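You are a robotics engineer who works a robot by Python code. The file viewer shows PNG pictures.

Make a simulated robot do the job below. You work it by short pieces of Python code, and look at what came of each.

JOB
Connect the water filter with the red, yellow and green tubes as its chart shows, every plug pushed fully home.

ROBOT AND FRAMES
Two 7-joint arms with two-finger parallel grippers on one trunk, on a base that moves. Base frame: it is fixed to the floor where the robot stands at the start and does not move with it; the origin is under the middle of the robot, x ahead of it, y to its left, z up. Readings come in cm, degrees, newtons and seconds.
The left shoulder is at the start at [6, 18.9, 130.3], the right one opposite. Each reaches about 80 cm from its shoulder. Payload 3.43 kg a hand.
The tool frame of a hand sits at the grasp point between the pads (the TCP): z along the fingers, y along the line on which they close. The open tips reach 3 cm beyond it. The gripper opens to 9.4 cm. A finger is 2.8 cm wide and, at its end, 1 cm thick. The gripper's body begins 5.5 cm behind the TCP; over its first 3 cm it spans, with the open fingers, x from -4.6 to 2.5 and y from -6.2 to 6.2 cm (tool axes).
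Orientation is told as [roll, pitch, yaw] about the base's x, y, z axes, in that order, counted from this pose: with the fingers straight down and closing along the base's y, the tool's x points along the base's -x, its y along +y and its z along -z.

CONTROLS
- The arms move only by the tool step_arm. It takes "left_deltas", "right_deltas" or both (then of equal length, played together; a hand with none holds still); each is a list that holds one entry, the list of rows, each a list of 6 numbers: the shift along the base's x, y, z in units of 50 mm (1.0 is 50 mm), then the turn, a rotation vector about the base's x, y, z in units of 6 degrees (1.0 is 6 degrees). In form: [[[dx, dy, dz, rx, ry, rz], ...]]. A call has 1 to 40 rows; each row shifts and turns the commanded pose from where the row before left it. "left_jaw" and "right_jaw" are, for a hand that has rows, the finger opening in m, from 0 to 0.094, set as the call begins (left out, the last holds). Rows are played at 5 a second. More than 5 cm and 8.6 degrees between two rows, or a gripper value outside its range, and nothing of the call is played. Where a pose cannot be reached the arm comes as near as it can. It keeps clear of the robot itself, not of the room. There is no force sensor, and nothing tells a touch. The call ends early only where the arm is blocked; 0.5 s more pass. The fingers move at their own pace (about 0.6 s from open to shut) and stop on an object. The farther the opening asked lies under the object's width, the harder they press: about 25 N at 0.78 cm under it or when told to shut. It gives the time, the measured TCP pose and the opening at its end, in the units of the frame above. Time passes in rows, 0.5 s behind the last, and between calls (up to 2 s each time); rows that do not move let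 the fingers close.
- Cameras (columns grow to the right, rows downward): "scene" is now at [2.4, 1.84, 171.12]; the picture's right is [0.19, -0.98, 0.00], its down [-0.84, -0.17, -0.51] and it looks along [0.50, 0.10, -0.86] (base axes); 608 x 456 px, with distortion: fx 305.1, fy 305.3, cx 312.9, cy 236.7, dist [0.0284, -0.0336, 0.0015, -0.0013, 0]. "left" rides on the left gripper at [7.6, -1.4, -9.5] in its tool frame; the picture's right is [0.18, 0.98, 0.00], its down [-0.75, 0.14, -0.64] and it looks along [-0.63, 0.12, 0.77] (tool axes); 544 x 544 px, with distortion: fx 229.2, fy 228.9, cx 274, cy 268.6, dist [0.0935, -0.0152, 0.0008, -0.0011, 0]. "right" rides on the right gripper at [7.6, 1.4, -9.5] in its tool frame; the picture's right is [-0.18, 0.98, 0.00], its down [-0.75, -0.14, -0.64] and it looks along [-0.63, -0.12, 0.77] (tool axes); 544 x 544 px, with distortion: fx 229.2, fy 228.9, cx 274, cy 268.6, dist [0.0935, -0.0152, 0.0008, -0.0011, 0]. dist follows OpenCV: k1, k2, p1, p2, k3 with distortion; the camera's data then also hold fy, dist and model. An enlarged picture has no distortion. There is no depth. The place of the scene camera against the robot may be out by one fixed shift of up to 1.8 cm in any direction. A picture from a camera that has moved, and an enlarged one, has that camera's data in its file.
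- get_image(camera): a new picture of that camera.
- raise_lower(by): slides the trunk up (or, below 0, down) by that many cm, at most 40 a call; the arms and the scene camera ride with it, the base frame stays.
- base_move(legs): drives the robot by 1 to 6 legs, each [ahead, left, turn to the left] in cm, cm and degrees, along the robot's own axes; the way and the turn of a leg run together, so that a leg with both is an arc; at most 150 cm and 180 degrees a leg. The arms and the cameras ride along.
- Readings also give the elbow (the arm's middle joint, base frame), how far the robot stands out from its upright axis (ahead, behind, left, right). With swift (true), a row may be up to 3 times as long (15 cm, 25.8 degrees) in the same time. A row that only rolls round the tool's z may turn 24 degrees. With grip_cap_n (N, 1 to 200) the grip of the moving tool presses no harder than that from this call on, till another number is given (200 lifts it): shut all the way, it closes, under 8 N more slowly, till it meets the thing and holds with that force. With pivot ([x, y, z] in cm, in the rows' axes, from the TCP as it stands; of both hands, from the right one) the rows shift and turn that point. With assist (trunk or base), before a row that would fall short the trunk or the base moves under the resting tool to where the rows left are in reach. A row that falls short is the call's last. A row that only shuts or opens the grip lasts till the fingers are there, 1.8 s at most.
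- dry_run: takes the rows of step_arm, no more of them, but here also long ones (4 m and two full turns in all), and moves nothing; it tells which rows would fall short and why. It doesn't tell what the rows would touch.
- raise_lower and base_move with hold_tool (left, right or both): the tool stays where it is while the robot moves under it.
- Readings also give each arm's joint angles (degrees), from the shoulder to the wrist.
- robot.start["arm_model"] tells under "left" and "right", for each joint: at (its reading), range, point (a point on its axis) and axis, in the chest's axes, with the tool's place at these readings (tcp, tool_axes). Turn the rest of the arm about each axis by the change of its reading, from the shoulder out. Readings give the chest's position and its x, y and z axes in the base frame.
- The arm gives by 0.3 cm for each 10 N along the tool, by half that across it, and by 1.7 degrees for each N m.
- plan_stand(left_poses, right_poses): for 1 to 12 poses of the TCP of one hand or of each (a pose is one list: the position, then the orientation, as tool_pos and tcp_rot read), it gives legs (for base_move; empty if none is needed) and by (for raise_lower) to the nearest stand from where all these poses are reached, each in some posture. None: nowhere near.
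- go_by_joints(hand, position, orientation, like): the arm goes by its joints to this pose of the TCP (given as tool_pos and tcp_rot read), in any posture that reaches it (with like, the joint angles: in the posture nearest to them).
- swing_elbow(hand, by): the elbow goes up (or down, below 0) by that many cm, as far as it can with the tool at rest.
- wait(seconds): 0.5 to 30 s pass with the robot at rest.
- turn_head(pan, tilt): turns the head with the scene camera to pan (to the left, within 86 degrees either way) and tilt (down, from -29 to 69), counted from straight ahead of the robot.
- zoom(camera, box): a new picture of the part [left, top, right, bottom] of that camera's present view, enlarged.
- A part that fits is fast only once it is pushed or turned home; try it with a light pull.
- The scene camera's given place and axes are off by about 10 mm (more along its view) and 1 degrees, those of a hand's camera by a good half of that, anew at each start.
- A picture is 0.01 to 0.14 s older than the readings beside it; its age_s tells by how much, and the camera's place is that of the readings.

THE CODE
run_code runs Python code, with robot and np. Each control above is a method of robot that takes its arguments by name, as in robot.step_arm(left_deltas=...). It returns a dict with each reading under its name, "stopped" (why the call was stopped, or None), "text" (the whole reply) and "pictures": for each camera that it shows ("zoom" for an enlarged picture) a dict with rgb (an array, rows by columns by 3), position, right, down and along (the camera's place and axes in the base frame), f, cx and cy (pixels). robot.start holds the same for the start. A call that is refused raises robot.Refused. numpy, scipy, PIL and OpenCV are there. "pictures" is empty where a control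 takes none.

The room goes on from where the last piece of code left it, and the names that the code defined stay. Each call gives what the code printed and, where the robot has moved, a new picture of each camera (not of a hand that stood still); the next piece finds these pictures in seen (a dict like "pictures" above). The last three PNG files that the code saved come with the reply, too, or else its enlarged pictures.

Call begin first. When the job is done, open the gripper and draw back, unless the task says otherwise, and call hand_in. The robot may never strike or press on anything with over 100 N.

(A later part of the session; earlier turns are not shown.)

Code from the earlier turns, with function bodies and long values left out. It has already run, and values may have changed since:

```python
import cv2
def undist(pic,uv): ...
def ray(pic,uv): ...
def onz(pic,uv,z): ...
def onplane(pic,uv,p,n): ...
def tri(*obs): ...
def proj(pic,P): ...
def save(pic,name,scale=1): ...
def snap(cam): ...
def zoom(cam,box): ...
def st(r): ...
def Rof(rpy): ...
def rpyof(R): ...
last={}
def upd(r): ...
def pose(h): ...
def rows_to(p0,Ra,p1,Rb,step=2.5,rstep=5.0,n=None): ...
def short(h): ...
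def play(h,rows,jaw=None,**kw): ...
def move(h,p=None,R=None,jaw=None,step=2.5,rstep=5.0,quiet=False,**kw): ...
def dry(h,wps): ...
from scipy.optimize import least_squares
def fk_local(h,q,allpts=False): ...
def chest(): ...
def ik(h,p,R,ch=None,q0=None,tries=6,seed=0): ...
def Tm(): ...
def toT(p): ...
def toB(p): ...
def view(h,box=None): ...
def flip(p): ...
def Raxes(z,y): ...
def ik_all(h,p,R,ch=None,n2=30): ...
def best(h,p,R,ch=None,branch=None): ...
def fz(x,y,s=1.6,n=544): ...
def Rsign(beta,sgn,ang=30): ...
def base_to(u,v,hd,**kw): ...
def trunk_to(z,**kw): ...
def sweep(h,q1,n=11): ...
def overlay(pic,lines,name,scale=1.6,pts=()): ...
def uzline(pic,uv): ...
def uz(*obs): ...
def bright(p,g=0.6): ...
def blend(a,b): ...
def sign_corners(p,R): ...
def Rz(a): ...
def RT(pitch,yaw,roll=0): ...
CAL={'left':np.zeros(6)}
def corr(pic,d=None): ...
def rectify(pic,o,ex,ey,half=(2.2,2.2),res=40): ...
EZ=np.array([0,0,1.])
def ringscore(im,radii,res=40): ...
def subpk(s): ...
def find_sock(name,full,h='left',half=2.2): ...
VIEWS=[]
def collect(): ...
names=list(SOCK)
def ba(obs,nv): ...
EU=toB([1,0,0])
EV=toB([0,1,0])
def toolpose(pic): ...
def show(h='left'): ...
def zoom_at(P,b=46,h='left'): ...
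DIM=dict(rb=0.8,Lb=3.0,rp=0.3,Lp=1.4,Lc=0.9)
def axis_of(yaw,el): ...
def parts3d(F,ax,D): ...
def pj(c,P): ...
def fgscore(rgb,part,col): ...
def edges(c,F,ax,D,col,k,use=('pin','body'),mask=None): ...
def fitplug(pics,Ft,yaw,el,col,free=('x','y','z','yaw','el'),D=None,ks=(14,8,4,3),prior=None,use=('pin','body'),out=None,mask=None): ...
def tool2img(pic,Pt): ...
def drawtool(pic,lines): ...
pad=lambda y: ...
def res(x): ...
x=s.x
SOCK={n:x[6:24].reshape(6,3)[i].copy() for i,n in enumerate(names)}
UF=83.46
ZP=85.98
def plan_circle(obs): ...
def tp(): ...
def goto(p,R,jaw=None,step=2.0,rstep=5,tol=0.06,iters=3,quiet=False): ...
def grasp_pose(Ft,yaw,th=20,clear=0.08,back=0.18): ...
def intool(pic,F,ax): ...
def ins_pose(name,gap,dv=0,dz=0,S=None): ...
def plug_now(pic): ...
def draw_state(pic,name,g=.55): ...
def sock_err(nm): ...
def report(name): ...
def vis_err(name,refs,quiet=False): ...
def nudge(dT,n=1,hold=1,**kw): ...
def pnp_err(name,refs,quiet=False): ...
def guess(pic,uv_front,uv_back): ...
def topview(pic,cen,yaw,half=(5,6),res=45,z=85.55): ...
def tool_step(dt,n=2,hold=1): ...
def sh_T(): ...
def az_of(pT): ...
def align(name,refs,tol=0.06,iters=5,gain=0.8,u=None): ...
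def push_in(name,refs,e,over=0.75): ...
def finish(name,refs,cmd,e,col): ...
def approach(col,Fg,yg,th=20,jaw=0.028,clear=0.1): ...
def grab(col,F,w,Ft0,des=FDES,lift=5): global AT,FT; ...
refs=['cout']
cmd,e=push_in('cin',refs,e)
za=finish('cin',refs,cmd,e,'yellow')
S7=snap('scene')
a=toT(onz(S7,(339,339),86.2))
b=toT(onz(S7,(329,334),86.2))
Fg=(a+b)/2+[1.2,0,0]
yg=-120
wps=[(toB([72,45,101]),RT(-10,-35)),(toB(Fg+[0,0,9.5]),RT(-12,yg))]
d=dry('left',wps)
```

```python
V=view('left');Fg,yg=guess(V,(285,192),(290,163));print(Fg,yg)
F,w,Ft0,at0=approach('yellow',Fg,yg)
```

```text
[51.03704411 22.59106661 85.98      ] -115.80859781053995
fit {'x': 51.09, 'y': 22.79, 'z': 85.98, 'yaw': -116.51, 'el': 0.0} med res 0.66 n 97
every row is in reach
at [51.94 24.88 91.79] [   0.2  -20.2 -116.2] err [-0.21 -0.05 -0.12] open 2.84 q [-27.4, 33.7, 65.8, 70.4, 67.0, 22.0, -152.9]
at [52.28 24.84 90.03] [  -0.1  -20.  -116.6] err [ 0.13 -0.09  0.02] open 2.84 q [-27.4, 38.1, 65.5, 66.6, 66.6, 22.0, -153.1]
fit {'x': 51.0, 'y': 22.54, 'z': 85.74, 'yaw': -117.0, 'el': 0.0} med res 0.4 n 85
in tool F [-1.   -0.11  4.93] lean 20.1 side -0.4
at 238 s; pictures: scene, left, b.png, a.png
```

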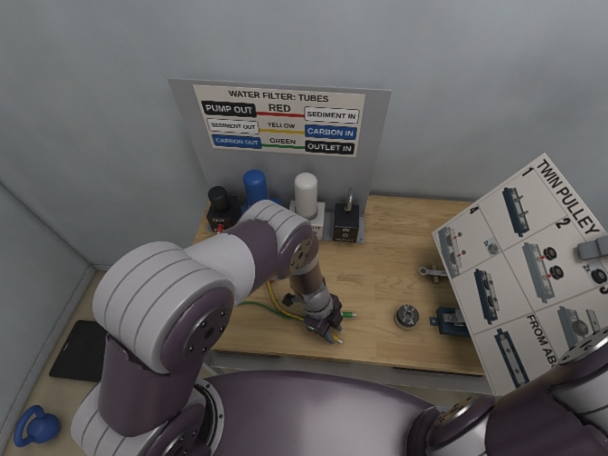

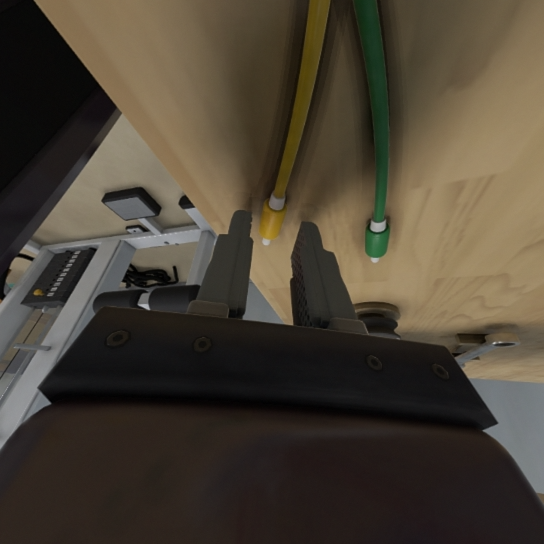

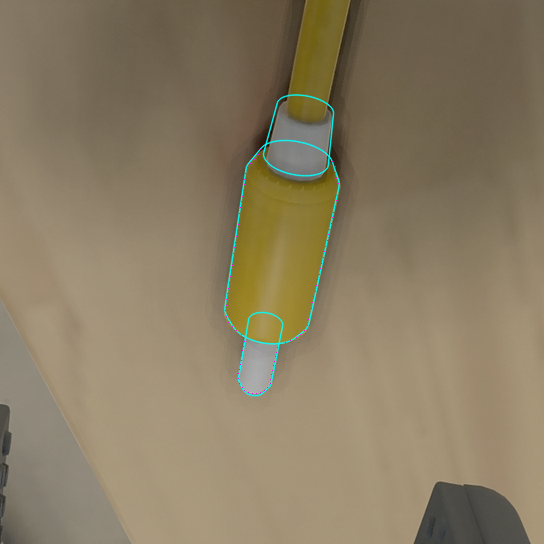

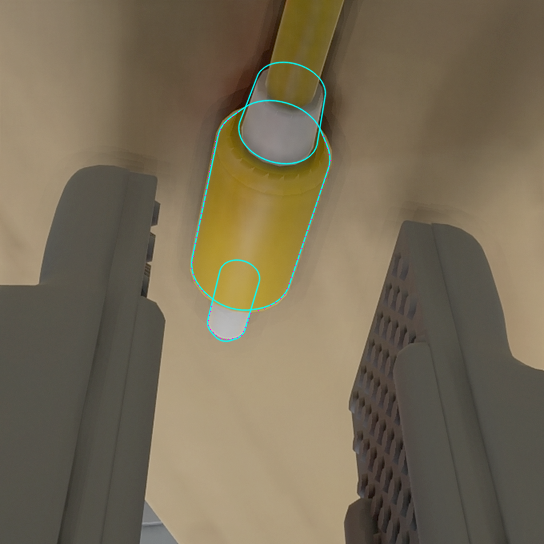

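```python
grab('yellow',F,w,Ft0,des=np.array([-1.48,0,3.2]))
```

```text
fit {'x': 50.99, 'y': 22.52, 'z': 85.75, 'yaw': -116.89, 'el': 0.0} med res 0.47 n 83
in tool F [-1.42  0.08  3.27] lean 20.1 side -0.3
left [53.96, 19.96, 88.35] [-0.3, -20.1, -121.7] open 1.38 q [-27.8, 41.3, 66.5, 63.0, 67.9, 21.8, -154.1] stopped None t 240.5
left [53.93, 19.95, 93.25] [-0.2, -19.9, -121.6] open 1.38 q [-27.8, 31.2, 64.9, 72.8, 63.7, 22.5, -149.5] stopped None t 241.9
at 242 s; pictures: scene, left, a.png
```

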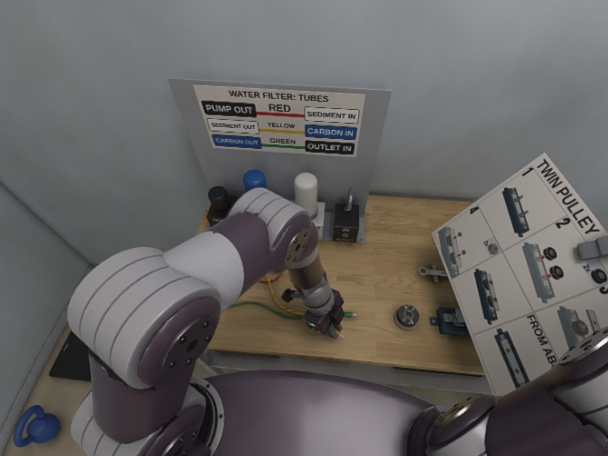

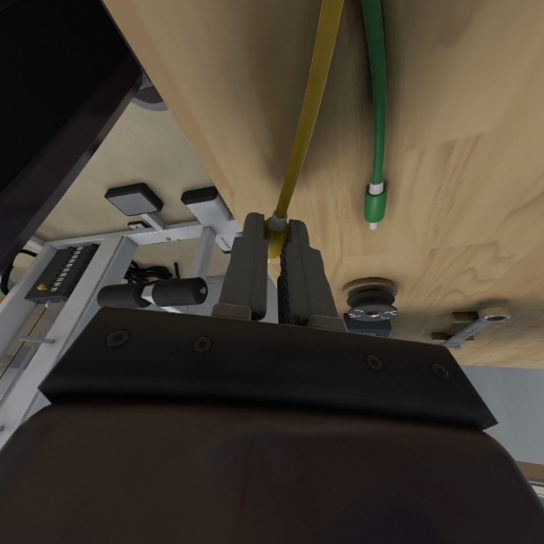

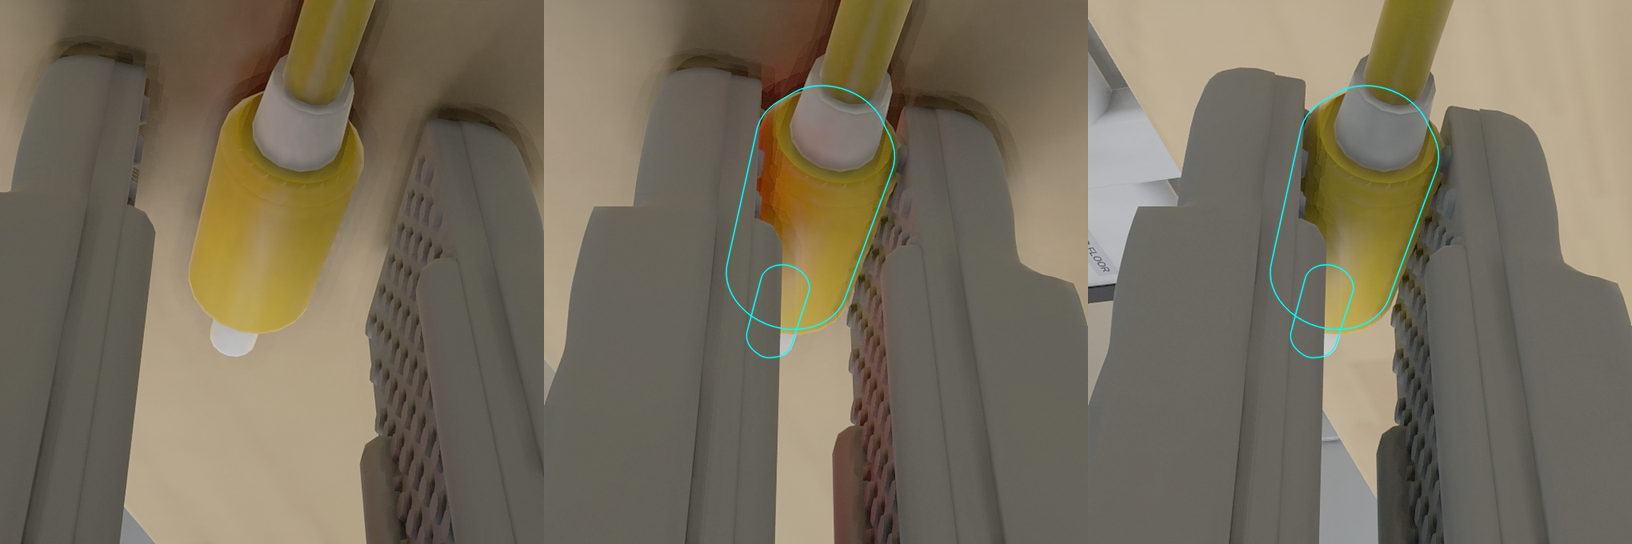

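```python
FT=np.array([-1.37,-0.01,3.2])
wps=[(toB([58,24,95]),RT(-18,-90)),(toB([68,27,96]),RT(-14,-50)),(toB([74,30.5,95]),RT(-14,-12)),ins_pose('sout',2.0),ins_pose('sout',-2)]
d=dry('left',wps)
if 'fall short' not in d['text']:
    for p,R in wps[:4]: move('left',p,R,step=1.2,rstep=3.5)
    refs=['out','cout']
    pnp_err('sout',refs)
    goto(*ins_pose('sout',0.45),step=0.6,iters=2,tol=0.12)
    e=align('sout',refs,tol=0.08,iters=3,gain=0.7)
    za=report('sout');save(draw_state(za,'sout'),'a.png',1.3);short('left')
```

```text
every row is in reach
left [59.9, 18.71, 95.06] [0.1, -17.9, -95.0] open 1.38 q [-26.4, 33.1, 57.1, 74.6, 68.9, 17.1, -129.3] stopped None t 244.1
left [70.29, 20.93, 96.06] [-0.1, -14.3, -55.4] open 1.38 q [-21.1, 55.3, 16.5, 90.2, 52.5, 8.5, -79.5] stopped None t 246.8
left [76.38, 23.84, 94.88] [0.3, -14.1, -17.2] open 1.38 q [-18.5, 72.9, -8.6, 93.0, -13.0, 8.8, 20.2] stopped None t 249.4
left [80.17, 24.79, 92.03] [-0.4, -19.7, -4.7] open 1.38 q [-17.3, 77.8, -4.2, 81.8, -45.6, 8.0, 63.0] stopped None t 251.5
tip-socket [-2.02  0.07 -0.12] raw [-2.01  0.04 -0.14] ['out', 'cout'] axis [ 1.     0.004 -0.006] open 1.38
at [79.29 32.06 92.03] [  0.2 -20.   -0.5] err [ 0.05  0.17 -0.01] open 1.38 q [-16.7, 80.7, -7.2, 78.8, -35.8, 10.4, 51.7]
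tip-socket [-0.41  0.22  0.01] raw [-0.4   0.16 -0.01] ['out', 'cout'] axis [ 1.    -0.007 -0.001] open 1.38
tip-socket [-0.35  0.02 -0.  ] raw [-0.4   0.   -0.08] ['out', 'cout'] axis [ 1.    -0.005 -0.001] open 1.38
tip-socket [-0.4   0.   -0.08] axis [ 1.    -0.005 -0.001] open 1.38
left [81.91, 24.6, 91.99] [0.4, -19.9, -5.4] open 1.38 q [-16.9, 81.0, -7.4, 78.4, -35.1, 10.7, 51.2] stopped None t 253.9
at 254 s; pictures: scene, left, a.png
```

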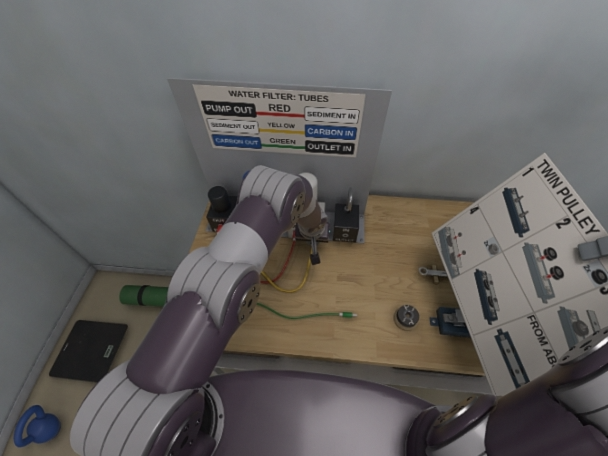

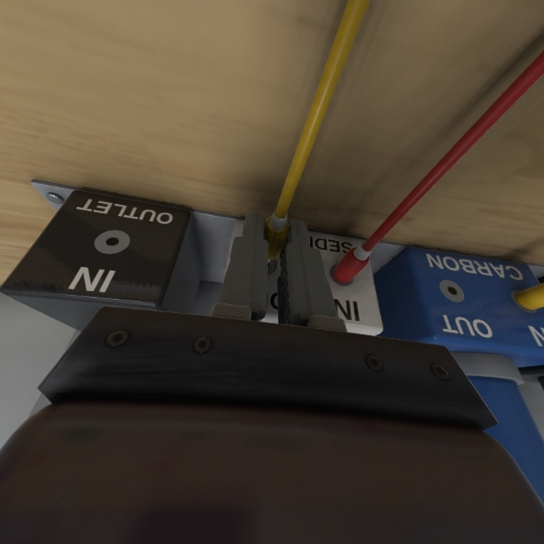

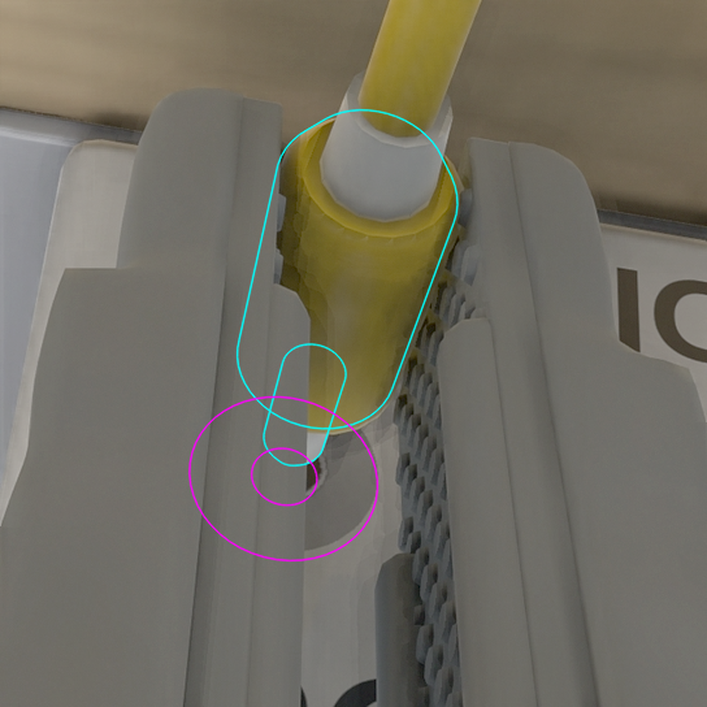

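```python
cmd,e=push_in('sout',refs,e)
```

```text
cmd 0.1 tip-socket [0.09 0.   0.  ] raw [-0.01 -0.04 -0.02] ['out', 'cout'] axis [ 1.    -0.007 -0.002] open 1.38
cmd 0.55 tip-socket [ 0.36 -0.01  0.03] raw [ 0.4  -0.11 -0.02] ['out', 'cout'] axis [ 1.    -0.004 -0.001] open 1.38
cmd 1.0 tip-socket [0.7  0.01 0.03] raw [ 0.65 -0.1   0.05] ['out', 'cout'] axis [ 1.    -0.011 -0.001] open 1.38
cmd 1.5 tip-socket [ 0.92 -0.01  0.02] raw [ 0.97 -0.09 -0.09] ['out', 'cout'] axis [ 1.    -0.008 -0.008] open 1.38
cmd 1.87 tip-socket [ 1.04 -0.01  0.02] raw [ 0.98  0.01 -0.14] ['out', 'cout'] axis [ 1.    -0.008 -0.012] open 1.38
cmd 2.12 tip-socket [ 1.36 -0.01  0.01] raw [ 1.4  -0.1   0.05] ['out', 'cout'] axis [ 1.    -0.008 -0.012] open 1.38
left [83.63, 24.5, 92.14] [0.3, -19.3, -5.7] open 1.38 q [-16.1, 84.8, -9.9, 72.0, -21.7, 15.4, 36.7] stopped None t 258.3
at 258 s; pictures: scene, left, a.png
```

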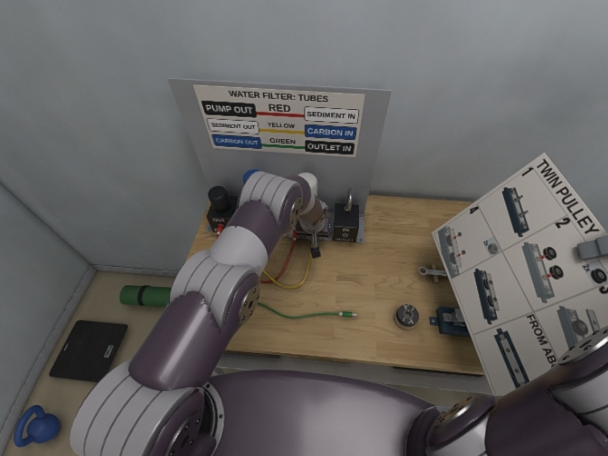

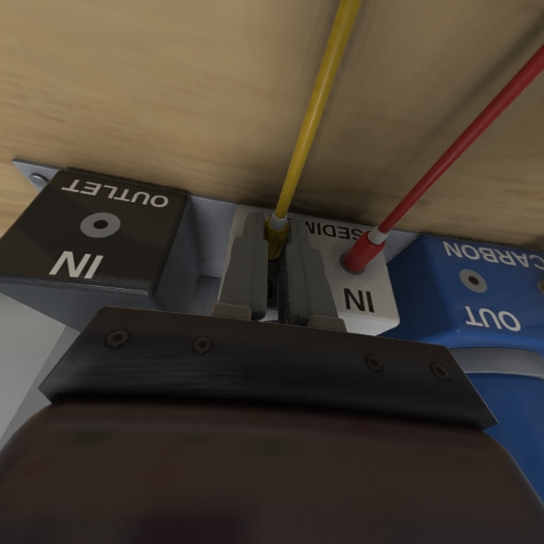

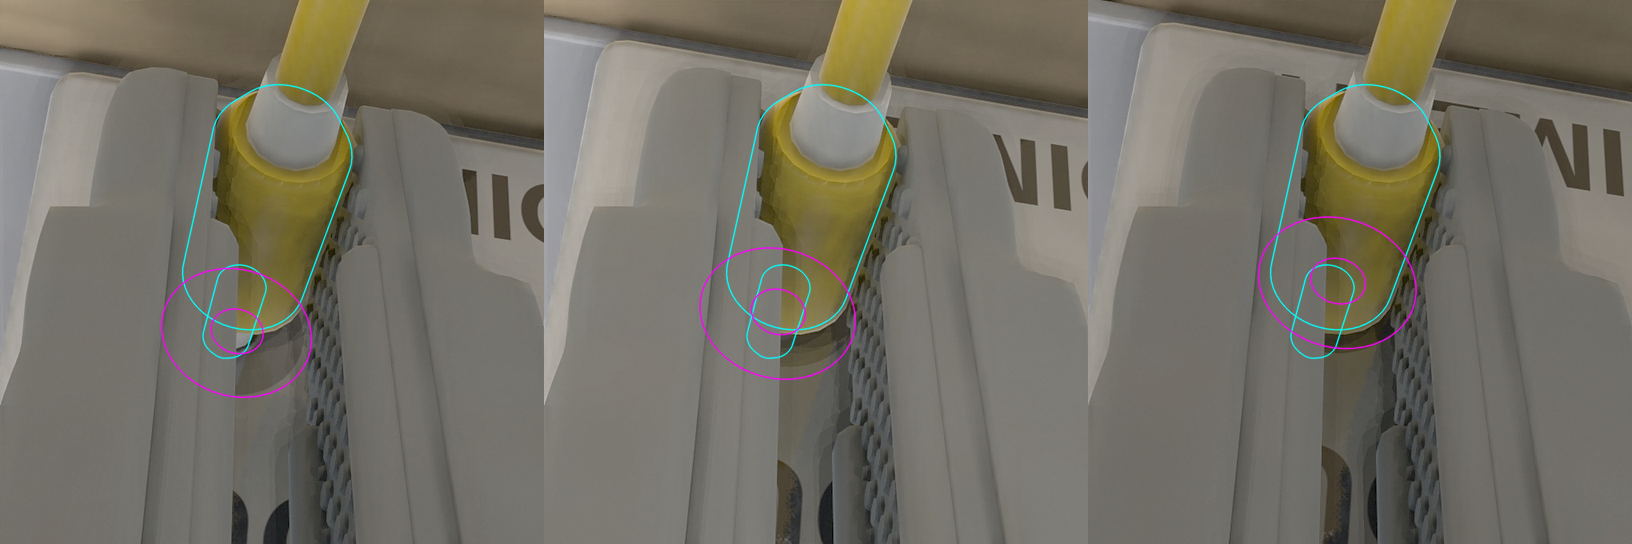

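```python
za=finish('sout',refs,cmd,e,'yellow')
move('left',toB([72,25,108]),RT(-20,0),jaw=0.094);Sp1=zoom_at(toB([85,21.8,101]),46)
move('left',toB([73,36,108]),RT(-18,-50));Sp2=zoom_at(toB([85,21.8,101]),46)
save(np.hstack([bright(Sp1),bright(Sp2)]),'b.png')
```

```text
pull tip-socket [ 1.36 -0.01  0.02] raw [ 1.34 -0.05 -0.07] ['out', 'cout'] axis [ 1.    -0.008  0.006] open 1.38
push tip-socket [ 1.36 -0.01  0.02] raw [ 1.3  -0.07 -0.04] ['out', 'cout'] axis [ 1.    -0.009 -0.007] open 1.38
at [79.46 31.88 95.83] [  0.4 -20.3  -0.5] err [-0.09  0.   -0.25] open 2.95 q [-16.9, 74.5, -7.1, 82.9, -31.7, 11.9, 47.6]
left [73.98, 18.62, 108.17] [-0.1, -20.1, -5.0] open 9.37 q [-28.2, 51.1, -5.2, 101.7, -33.8, 17.3, 60.4] stopped None t 266.0
left [75.87, 29.48, 107.66] [-0.3, -17.8, -54.6] open 9.37 q [-6.6, 48.4, -2.1, 103.4, 36.2, 20.6, -74.9] stopped None t 268.6
at 269 s; pictures: scene, left, a.png, b.png
```

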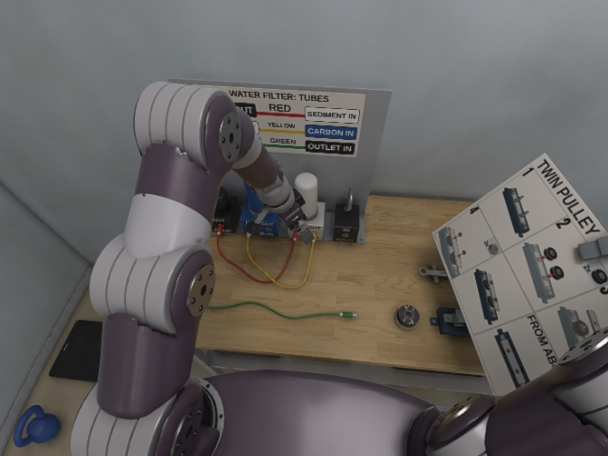

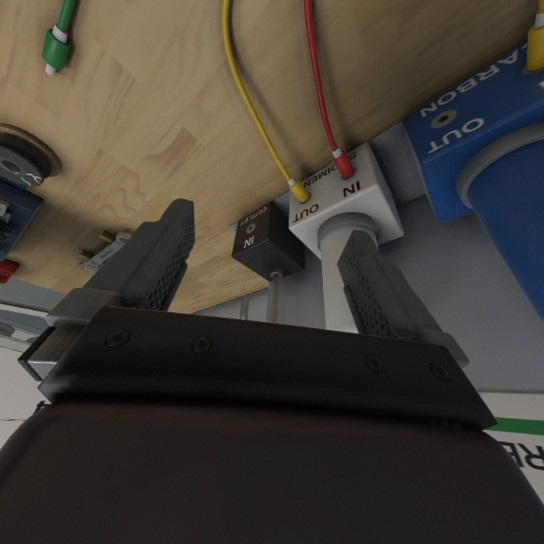

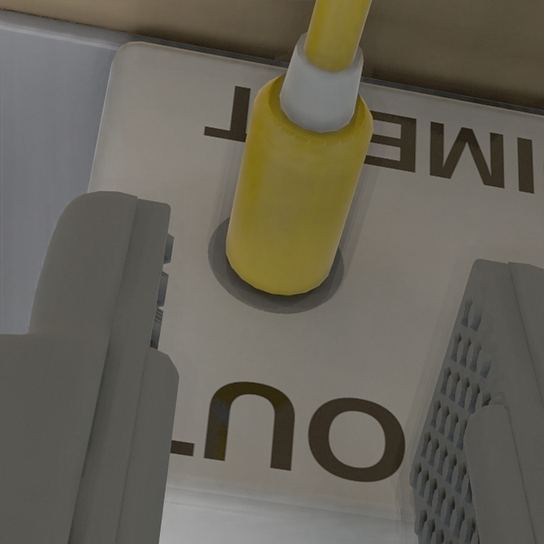

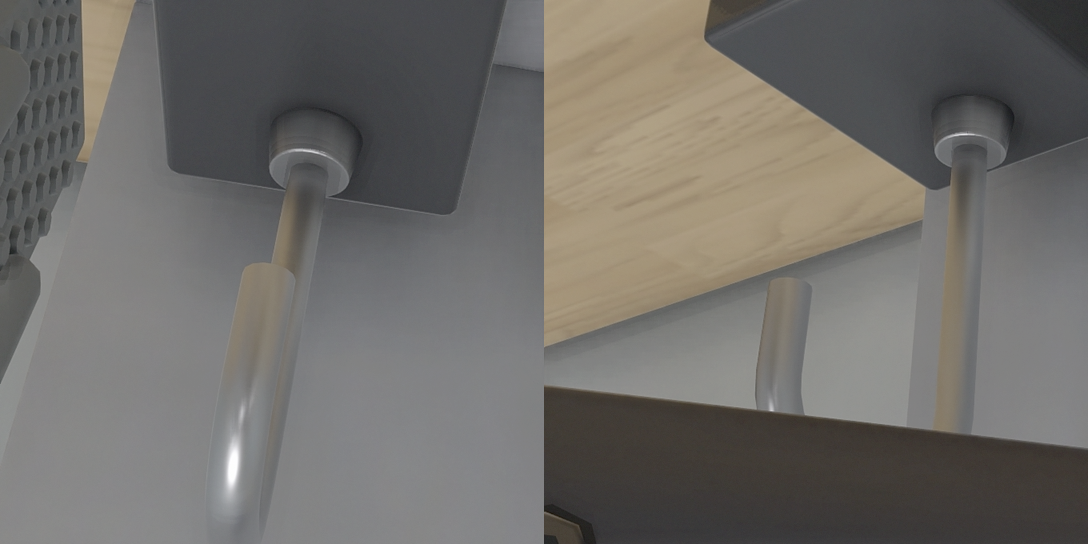

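```python
p,e_=tri((corr(Sp1),(269,277)),(corr(Sp2),(791-544,286)));print('spout tip',toT(p).round(2),e_)
Fg=np.array([57.4,66.6,ZP]);yg=90
pg,Rgp=grasp_pose(Fg,yg)
wps=[(toB([68,52,105]),RT(-5,10)),(pg+[0,0,7]+axis_of(yg,0)*1.5,RT(-15,yg))]
d=dry('left',wps+[(pg,Rgp)])
if 'fall short' not in d['text']:
    for p,R in wps: move('left',p,R,jaw=0.04)
```

```text
spout tip [ 84.28  21.78 101.5 ] [0.02, 0.02]
every row is in reach
left [72.56, 45.66, 105.52] [-0.1, -5.1, 4.6] open 3.95 q [8.4, 48.0, -1.9, 110.1, -0.4, 18.8, 2.7] stopped None t 271.6
left [62.89, 60.3, 95.16] [0.4, -15.1, 85.3] open 3.95 q [25.4, 32.1, 56.0, 80.0, -67.2, 15.0, 131.8] stopped None t 275.6
at 276 s; pictures: scene, left
```

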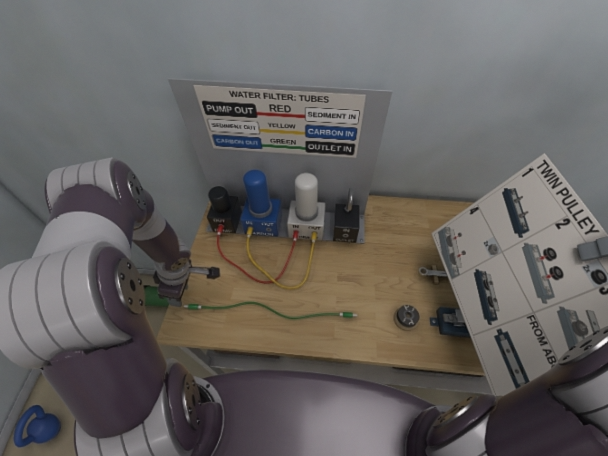

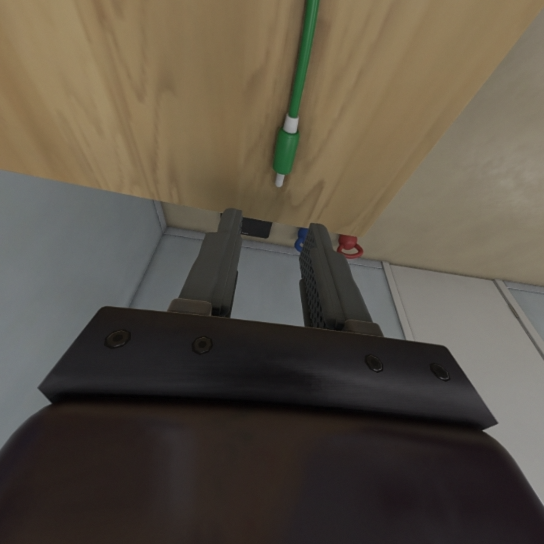

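```python
V=view('left');Fg,yg=guess(V,(283,169),(289,134));print(Fg,yg)
F,w,Ft0,at0=approach('green',Fg,yg)
```

```text
[56.77348135 65.94499216 85.98      ] 93.88004215455213
fit {'x': 56.87, 'y': 65.85, 'z': 85.98, 'yaw': 92.27, 'el': 0.0} med res 0.88 n 97
every row is in reach
at [57.19 63.42 91.96] [  0.1 -19.9  91.8] err [ 0.22 -0.05  0.05] open 2.73 q [19.1, 32.4, 67.9, 69.1, -76.0, 19.6, 148.0]
at [57.04 63.4  90.04] [  0.3 -20.   92.3] err [ 0.07 -0.07  0.03] open 2.73 q [18.8, 36.2, 68.8, 64.9, -76.3, 19.9, 149.0]
fit {'x': 56.91, 'y': 65.82, 'z': 85.82, 'yaw': 92.04, 'el': 0.0} med res 0.42 n 85
in tool F [-0.83 -0.    4.8 ] lean 20.0 side -0.3
at 278 s; pictures: scene, left, b.png, a.png
```

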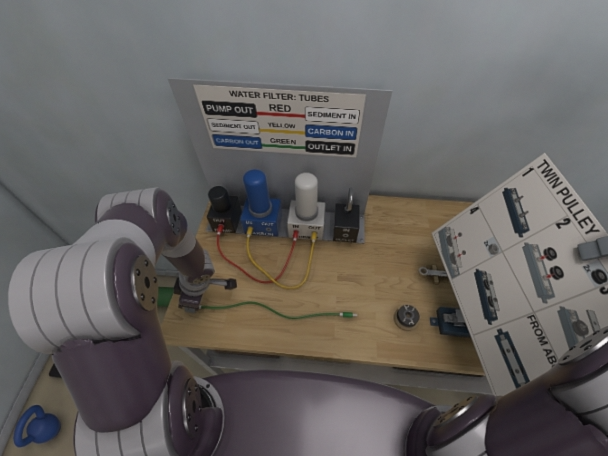

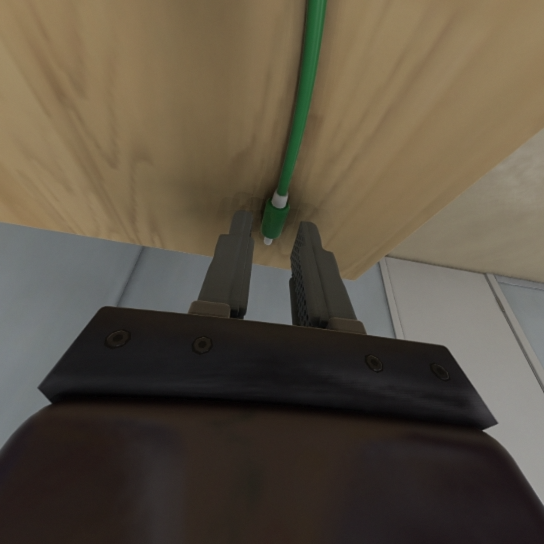

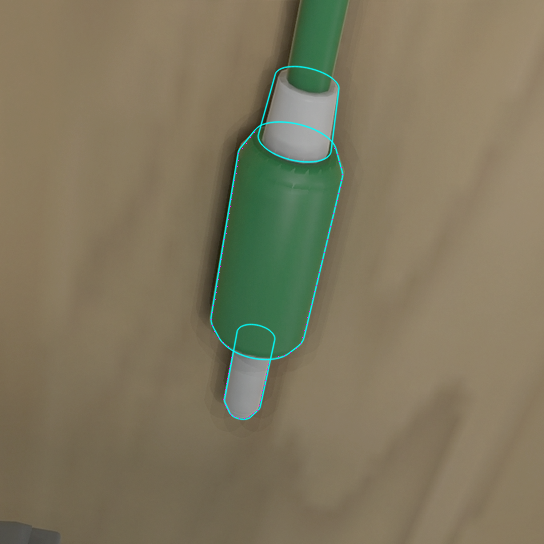

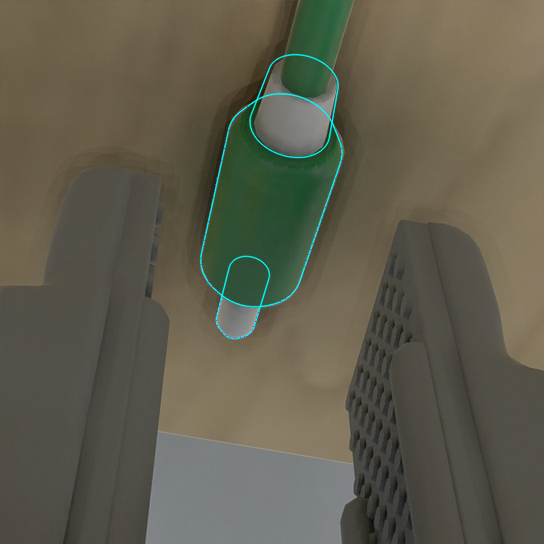

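```python
grab('green',F,w,Ft0,des=np.array([-1.48,0,3.15]),lift=8)
```

```text
fit {'x': 56.88, 'y': 65.75, 'z': 85.83, 'yaw': 91.88, 'el': 0.0} med res 0.35 n 76
in tool F [-1.63  0.06  3.24] lean 20.0 side -0.4
fit {'x': 57.01, 'y': 65.82, 'z': 85.85, 'yaw': 91.99, 'el': 0.0} med res 0.4 n 78
in tool F [-1.45  0.01  3.23] lean 20.0 side -0.4
left [62.48, 58.15, 88.32] [0.5, -20.0, 87.1] open 1.34 q [18.9, 39.9, 69.7, 60.6, -77.2, 19.8, 149.9] stopped None t 281.2
left [62.53, 58.15, 96.42] [0.4, -20.1, 87.0] open 1.34 q [18.9, 25.2, 63.9, 78.2, -69.8, 20.7, 142.0] stopped None t 282.8
at 283 s; pictures: scene, left, a.png
```

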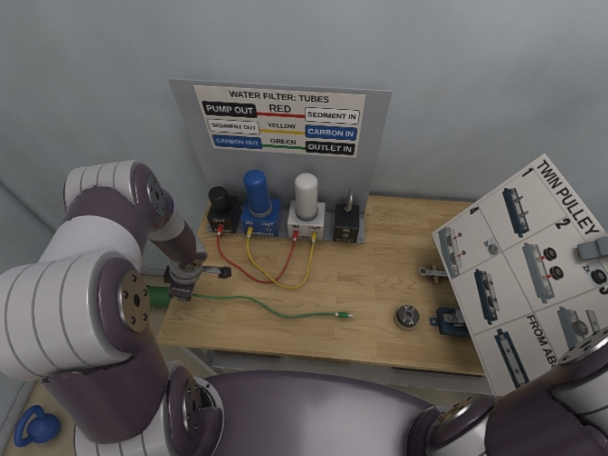

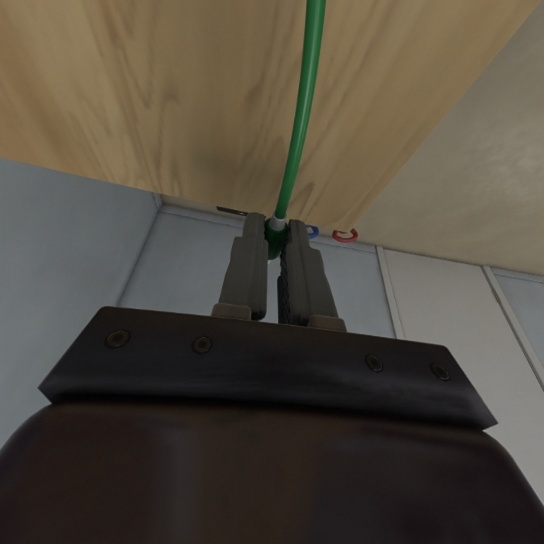

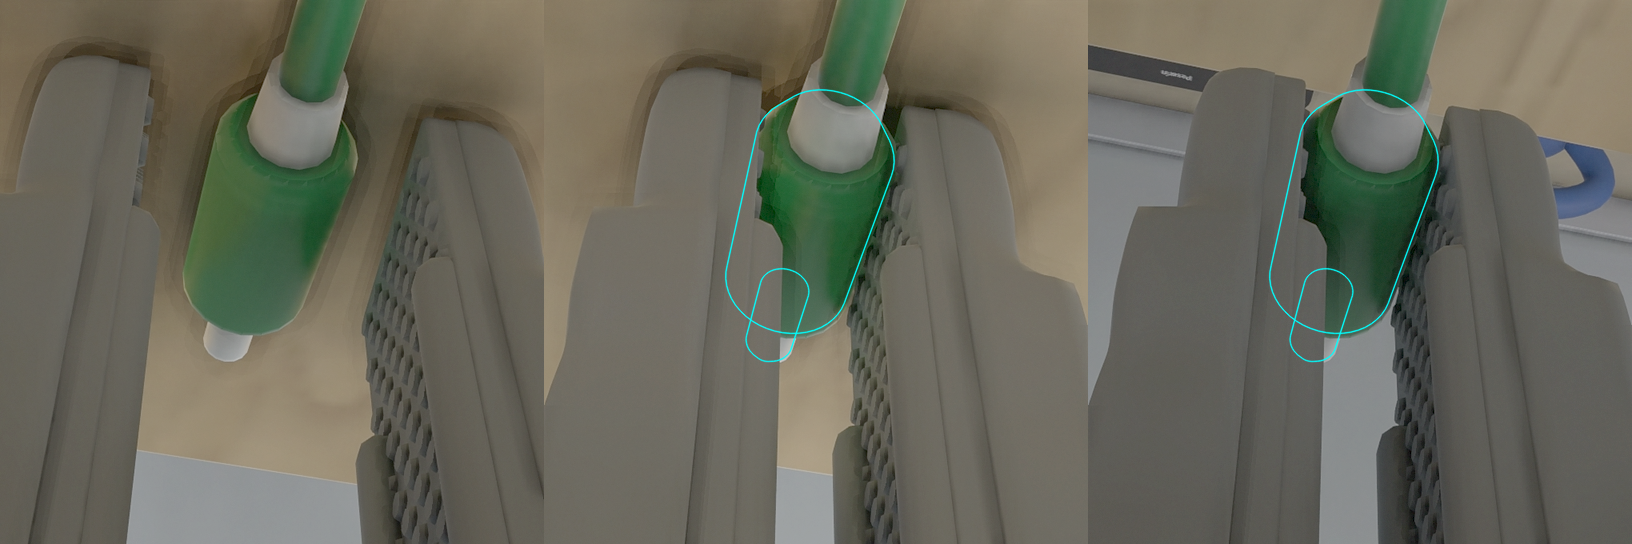

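```python
EV_=x[36:].reshape(-1,6) if len(x)>36 else None
OPENP=[np.array(p,np.float32) for p in ([(168,194),(198,194),(198,252),(174,318),(40,335),(55,286),(138,216)],[(351,225),(370,227),(474,352),(353,342),(333,262)],[(0,380),(98,302),(452,342),(543,430),(543,543),(0,543)])]
SHUTP=[np.array(p,np.float32) for p in ([(240,208),(308,214),(349,335),(207,320)],[(0,380),(98,302),(452,342),(543,430),(543,543),(0,543)])]
def visible(c,P,half,polys):
    g=np.array([[a,b] for a in np.linspace(-1,1,5) for b in np.linspace(-1,1,3)])
    Q=P+np.outer(g[:,0]*half[0],EV)+np.outer(g[:,1]*half[1],EZ)
    if (((Q-c['position'])@c['along'])<3).any(): return False
    uv=proj(c,Q)
    if (uv<3).any() or (uv>540).any(): return False
    return all(cv2.pointPolygonTest(pl,(float(a),float(b)),False)<0 for pl in polys for a,b in uv)
MARK={}
cand={n+'_lab':(SOCK[n]+[0,0,2.75],(2.0 if n in('pump','cout','sout') else 1.3,1.0)) for n in names}
for nm,v in dict(c1=52.5,c2=47.4,s1=38.2,s2=31.6,o1=23.6,o2=20.0,p1=64.2,p2=60.8).items(): cand[nm]=(np.array([UF,v,86.85]),(1.5,0.9))
for k,(Pt,half) in cand.items():
    bestv=None
    for i,V in enumerate(VIEWS):
        c=corr(V,CAL['left']+EV_[i])
        if visible(c,toB(Pt),half,OPENP):
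            d=toB(Pt)-c['position'];q=(d@EU)/np.linalg.norm(d)**2/((d@c['along'])/np.linalg.norm(d))
            if bestv is None or q>bestv[0]: bestv=(q,c)
    if bestv: MARK[k]=(Pt,half,cv2.cvtColor(rectify(bestv[1],toB(Pt),-EV,-EZ,half,30)[0],cv2.COLOR_RGB2GRAY))
print(list(MARK))
def mark_obs(V,polys=SHUTP):
    c=corr(V);ob=[]
    for k,(Pt,half,T) in MARK.items():
        if not visible(c,toB(Pt),half,polys): continue
        im=cv2.cvtColor(rectify(c,toB(Pt),-EV,-EZ,(half[0]+.6,half[1]+.6),30)[0],cv2.COLOR_RGB2GRAY)
        m=cv2.matchTemplate(im,T,cv2.TM_CCOEFF_NORMED);i,j,sc=subpk(m)
        if sc>0.88:
            Q=toB(Pt)-EV*(i-(m.shape[1]-1)/2)/30-EZ*(j-(m.shape[0]-1)/2)/30;ob.append((k,toB(Pt),proj(c,Q)[0],sc))
    return c,ob
def pnp_err(name,refs,quiet=False):
    V=view('left');c,mo=mark_obs(V);ob=[(k,P,uv,c,0.025) for k,P,uv,sc in mo]
    for nm in refs:
        o=find_sock(nm,V,half=1.4)
        if o and o['score']>0.45: ob.append((nm,toB(SOCK[nm]),o['uv'],corr(o['pic']),0.015))
    F,ax=plug_now(V);tip=toT(F+ax*DIM['Lp'])-SOCK[name]
    def f(t):
        r=list(t/0.1)
        for k,P,uv,c,sg in ob: r+=list((pj(c,(P-toB(t))[None])[0]-uv)/c['f']*15/sg)
        return r
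    s=least_squares(f,np.zeros(3),loss='soft_l1');t=s.x
    if not quiet: print('tip-socket',(tip+t).round(2),'raw',tip.round(2),[o[0] for o in ob],'rms',np.sqrt(np.mean(s.fun**2)).round(1),'axis',toT(ax).round(3),'open',last['left_opening'])
    return tip+t
FT=np.array([-1.41,-0.01,3.18])
wps=[(toB([62,60,104]),RT(-18,75)),(toB([71,53,104]),RT(-12,45)),(toB([76,47,99]),RT(-10,5)),ins_pose('cout',2.0),ins_pose('cout',-2)]
d=dry('left',wps)
if 'fall short' not in d['text']:
    for p,R in wps[:4]: move('left',p,R,step=1.2,rstep=3)
    refs=['out'];pnp_err('cout',refs)
```

```text
['pump_lab', 'cin_lab', 'cout_lab', 'sin_lab', 'sout_lab', 'out_lab', 'c1', 'c2', 's1', 's2', 'o1', 'o2', 'p1', 'p2']
every row is in reach
left [66.97, 54.12, 103.88] [-0.2, -18.3, 70.3] open 1.34 q [13.2, 21.5, 45.9, 93.6, -58.0, 18.9, 118.4] stopped None t 285.1
left [75.5, 46.63, 103.94] [-0.4, -11.6, 39.7] open 1.34 q [6.4, 42.9, 16.6, 94.5, -22.9, 18.2, 60.7] stopped None t 287.8
left [79.86, 40.04, 99.04] [0.3, -10.0, -0.2] open 1.34 q [1.1, 57.6, 10.4, 83.4, -3.1, 18.6, 7.7] stopped None t 291.2
left [81.54, 39.73, 92.02] [0.1, -19.7, -4.9] open 1.34 q [1.4, 66.9, 13.9, 78.4, -2.7, 0.8, 2.7] stopped None t 293.1
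tip-socket [-2.14  0.04  0.03] raw [-2.11 -0.05  0.01] ['s2', 'p2'] rms 0.4 axis [ 1.     0.006 -0.003] open 1.34
at 293 s; pictures: scene, left
```

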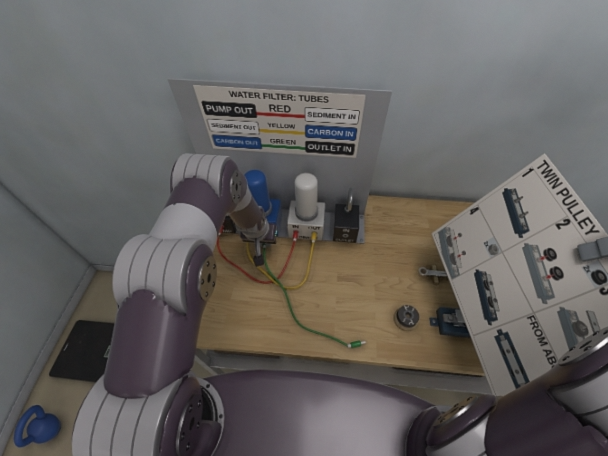

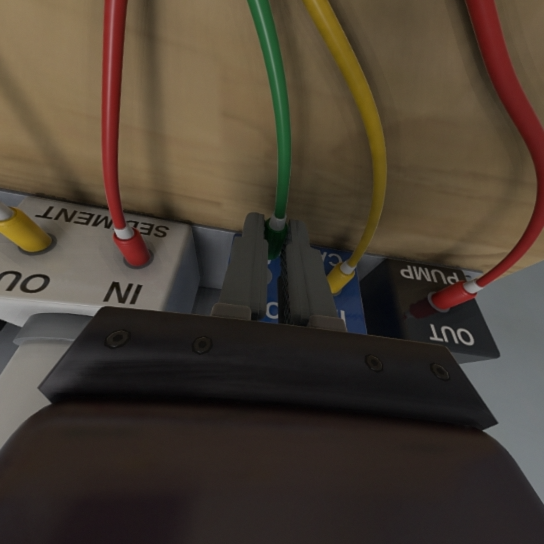

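```python
goto(*ins_pose('cout',0.45),step=0.6,iters=2,tol=0.12)
e=align('cout',refs,tol=0.08,iters=3,gain=0.7)
za=report('cout');save(draw_state(za,'cout'),'a.png',1.3);short('left')
```

```text
at [79.22 46.89 92.12] [ -0.1 -20.1  -0.2] err [-0.02  0.02  0.09] open 1.34 q [1.6, 70.2, 10.4, 76.0, 6.5, 3.2, -7.1]
tip-socket [-0.56  0.08 -0.02] raw [-0.46  0.    0.1 ] ['pump_lab', 'sin_lab', 's2', 'p1', 'p2'] rms 0.8 axis [ 1.    -0.004  0.002] open 1.34
tip-socket [-0.54 -0.05  0.09] raw [-0.42  0.03  0.11] ['pump_lab', 'sin_lab', 's2', 'p1', 'p2'] rms 0.8 axis [ 1.    -0.004  0.004] open 1.34
tip-socket [-0.54  0.03 -0.07] raw [-0.53  0.02 -0.03] ['pump_lab', 'sin_lab', 's2', 'p1', 'p2'] rms 0.7 axis [ 1.    -0.004  0.003] open 1.34
tip-socket [-0.53  0.02 -0.03] axis [ 1.    -0.004  0.003] open 1.34
left [83.15, 39.66, 91.87] [-0.1, -20.1, -5.3] open 1.34 q [1.5, 70.2, 10.4, 75.9, 6.6, 3.2, -7.2] stopped None t 295.7
at 296 s; pictures: scene, left, a.png
```

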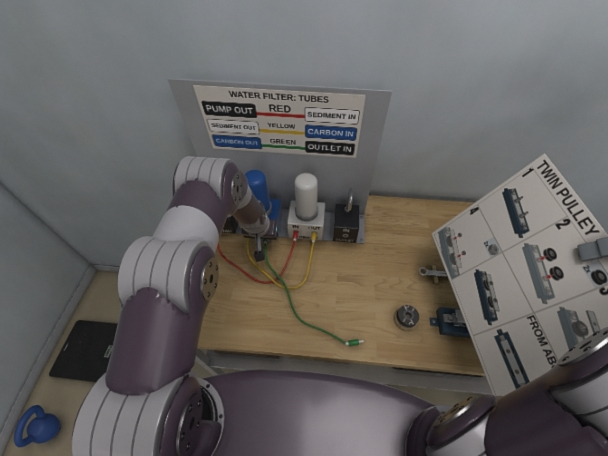

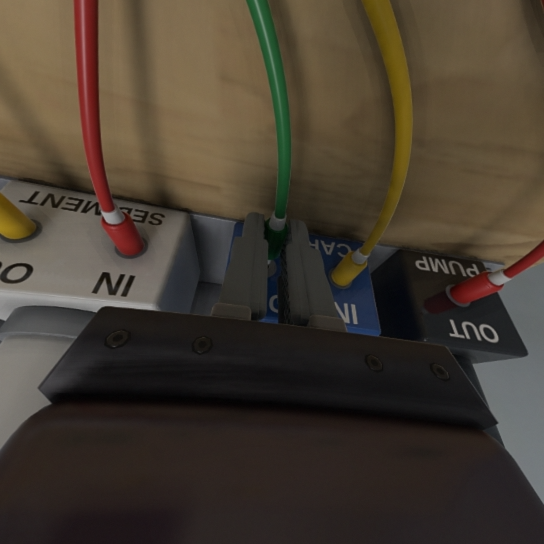

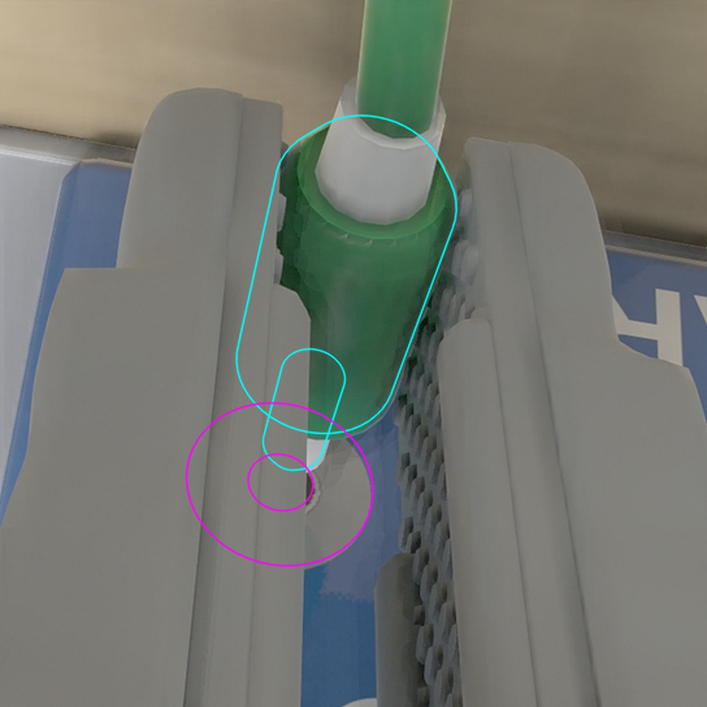

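```python
cmd,e=push_in('cout',refs,e,over=0.8)
```

```text
cmd 0.1 tip-socket [ 0.05 -0.08 -0.09] raw [ 0.11 -0.09 -0.27] ['pump_lab', 'sin_lab', 'p1', 'p2'] rms 0.8 axis [ 1.    -0.004  0.   ] open 1.34
cmd 0.55 tip-socket [ 0.36 -0.08 -0.01] raw [ 0.46 -0.22 -0.08] ['pump_lab', 'sin_lab', 'c1', 'p1', 'p2'] rms 0.8 axis [ 1.    -0.001  0.   ] open 1.34
cmd 1.0 tip-socket [ 0.69 -0.08 -0.01] raw [ 0.74 -0.19 -0.01] ['pump_lab', 'sin_lab', 'c1', 'p1', 'p2'] rms 0.7 axis [ 1.    -0.003 -0.005] open 1.34
cmd 1.5 tip-socket [ 0.87 -0.08 -0.01] raw [ 1.01 -0.08 -0.07] ['pump_lab', 'sin_lab', 'c1', 'p1', 'p2'] rms 0.6 axis [ 1.    -0.002 -0.008] open 1.34
cmd 1.92 tip-socket [ 1.29 -0.08 -0.02] raw [ 1.32 -0.07 -0.05] ['pump_lab', 'sin_lab', 'c1', 'p1', 'p2'] rms 0.7 axis [ 1.    -0.001 -0.008] open 1.34
cmd 2.17 tip-socket [ 1.29 -0.07 -0.  ] raw [ 1.36 -0.2   0.04] ['cin_lab', 'sin_lab', 'c1', 'p1', 'p2'] rms 0.6 axis [ 1.    -0.004 -0.012] open 1.34
left [85.04, 39.37, 92.13] [0.0, -19.2, -5.4] open 1.34 q [1.4, 74.5, 6.8, 69.8, 1.8, 9.6, -2.3] stopped None t 300.6
at 301 s; pictures: scene, left, a.png
```

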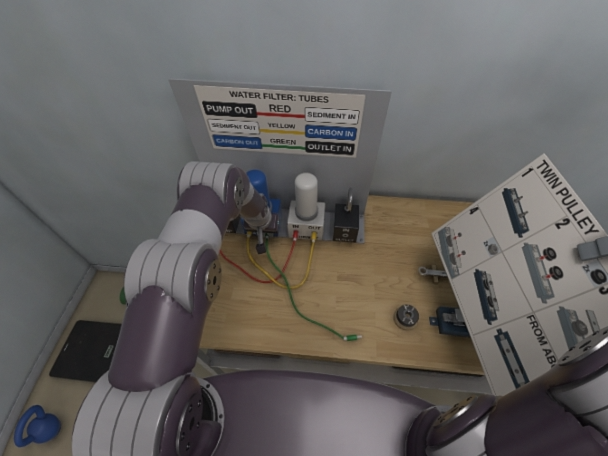

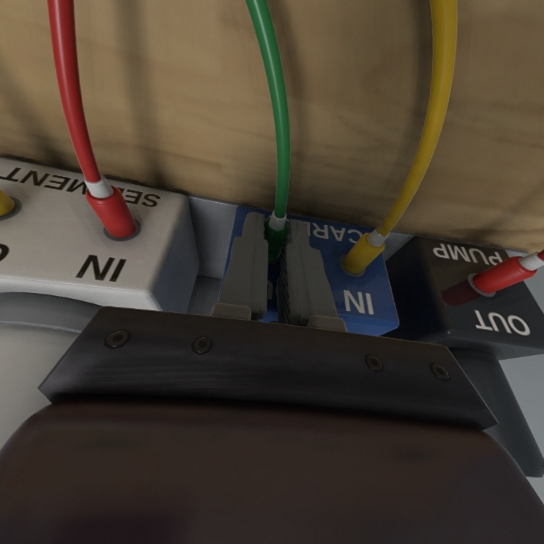

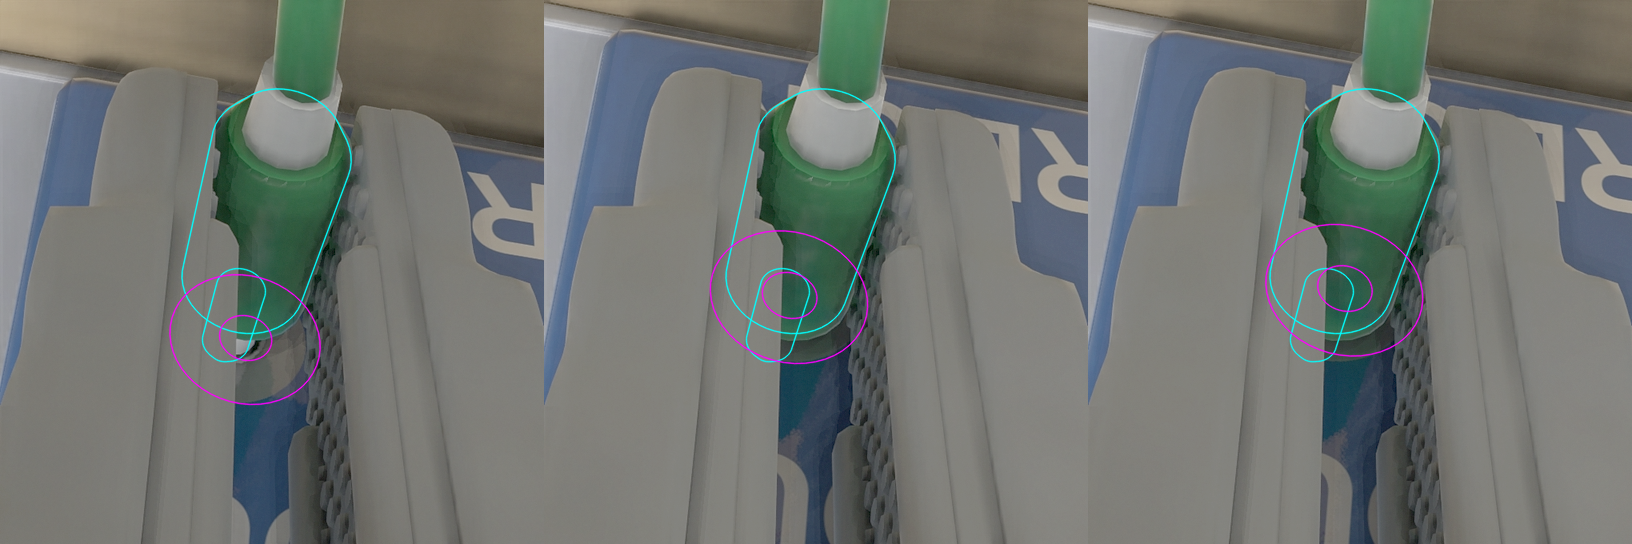

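```python
za=finish('cout',refs,cmd,e,'green')
S7=snap('scene');a=toT(onz(S7,(357,337),86.2));b=toT(onz(S7,(346,339),86.2));print(a,b)
Fg=(a+b)/2+[1.2,0,0];Fg[2]=ZP;yg=-78
wps=[(toB([72,40,101]),RT(-10,-30)),(toB(Fg+[0,0,9.5]),RT(-12,yg))]
d=dry('left',wps)
if 'fall short' not in d['text']:
    for p,R in wps: move('left',p,R,jaw=0.05)
```

```text
pull tip-socket [ 1.28 -0.06  0.01] raw [ 1.42  0.05 -0.03] ['pump_lab', 'sin_lab', 'c1', 'p1', 'p2'] rms 0.8 axis [ 1.    -0.003  0.008] open 1.34
push tip-socket [ 1.3  -0.08 -0.01] raw [ 1.43 -0.02  0.01] ['pump_lab', 'sin_lab', 'c1', 'p2'] rms 0.6 axis [ 1.    -0.002 -0.004] open 1.34
at [79.38 46.81 95.92] [ -0.1 -20.   -0.2] err [-0.15  0.03  0.09] open 2.99 q [1.5, 64.2, 10.0, 79.9, 3.0, 6.0, -3.6]
[50.30395134 18.13055017 86.2       ] [49.54781962 21.16622912 86.2       ]
every row is in reach
left [75.31, 33.39, 101.01] [-0.2, -10.1, -35.2] open 4.98 q [-5.2, 48.6, 16.0, 90.4, 15.8, 16.1, -38.6] stopped None t 307.7
left [52.76, 15.14, 95.38] [0.1, -12.0, -83.1] open 4.98 q [-42.9, 23.1, 69.1, 72.7, 53.5, 8.2, -86.7] stopped None t 310.6
at 311 s; pictures: scene, left, a.png
```

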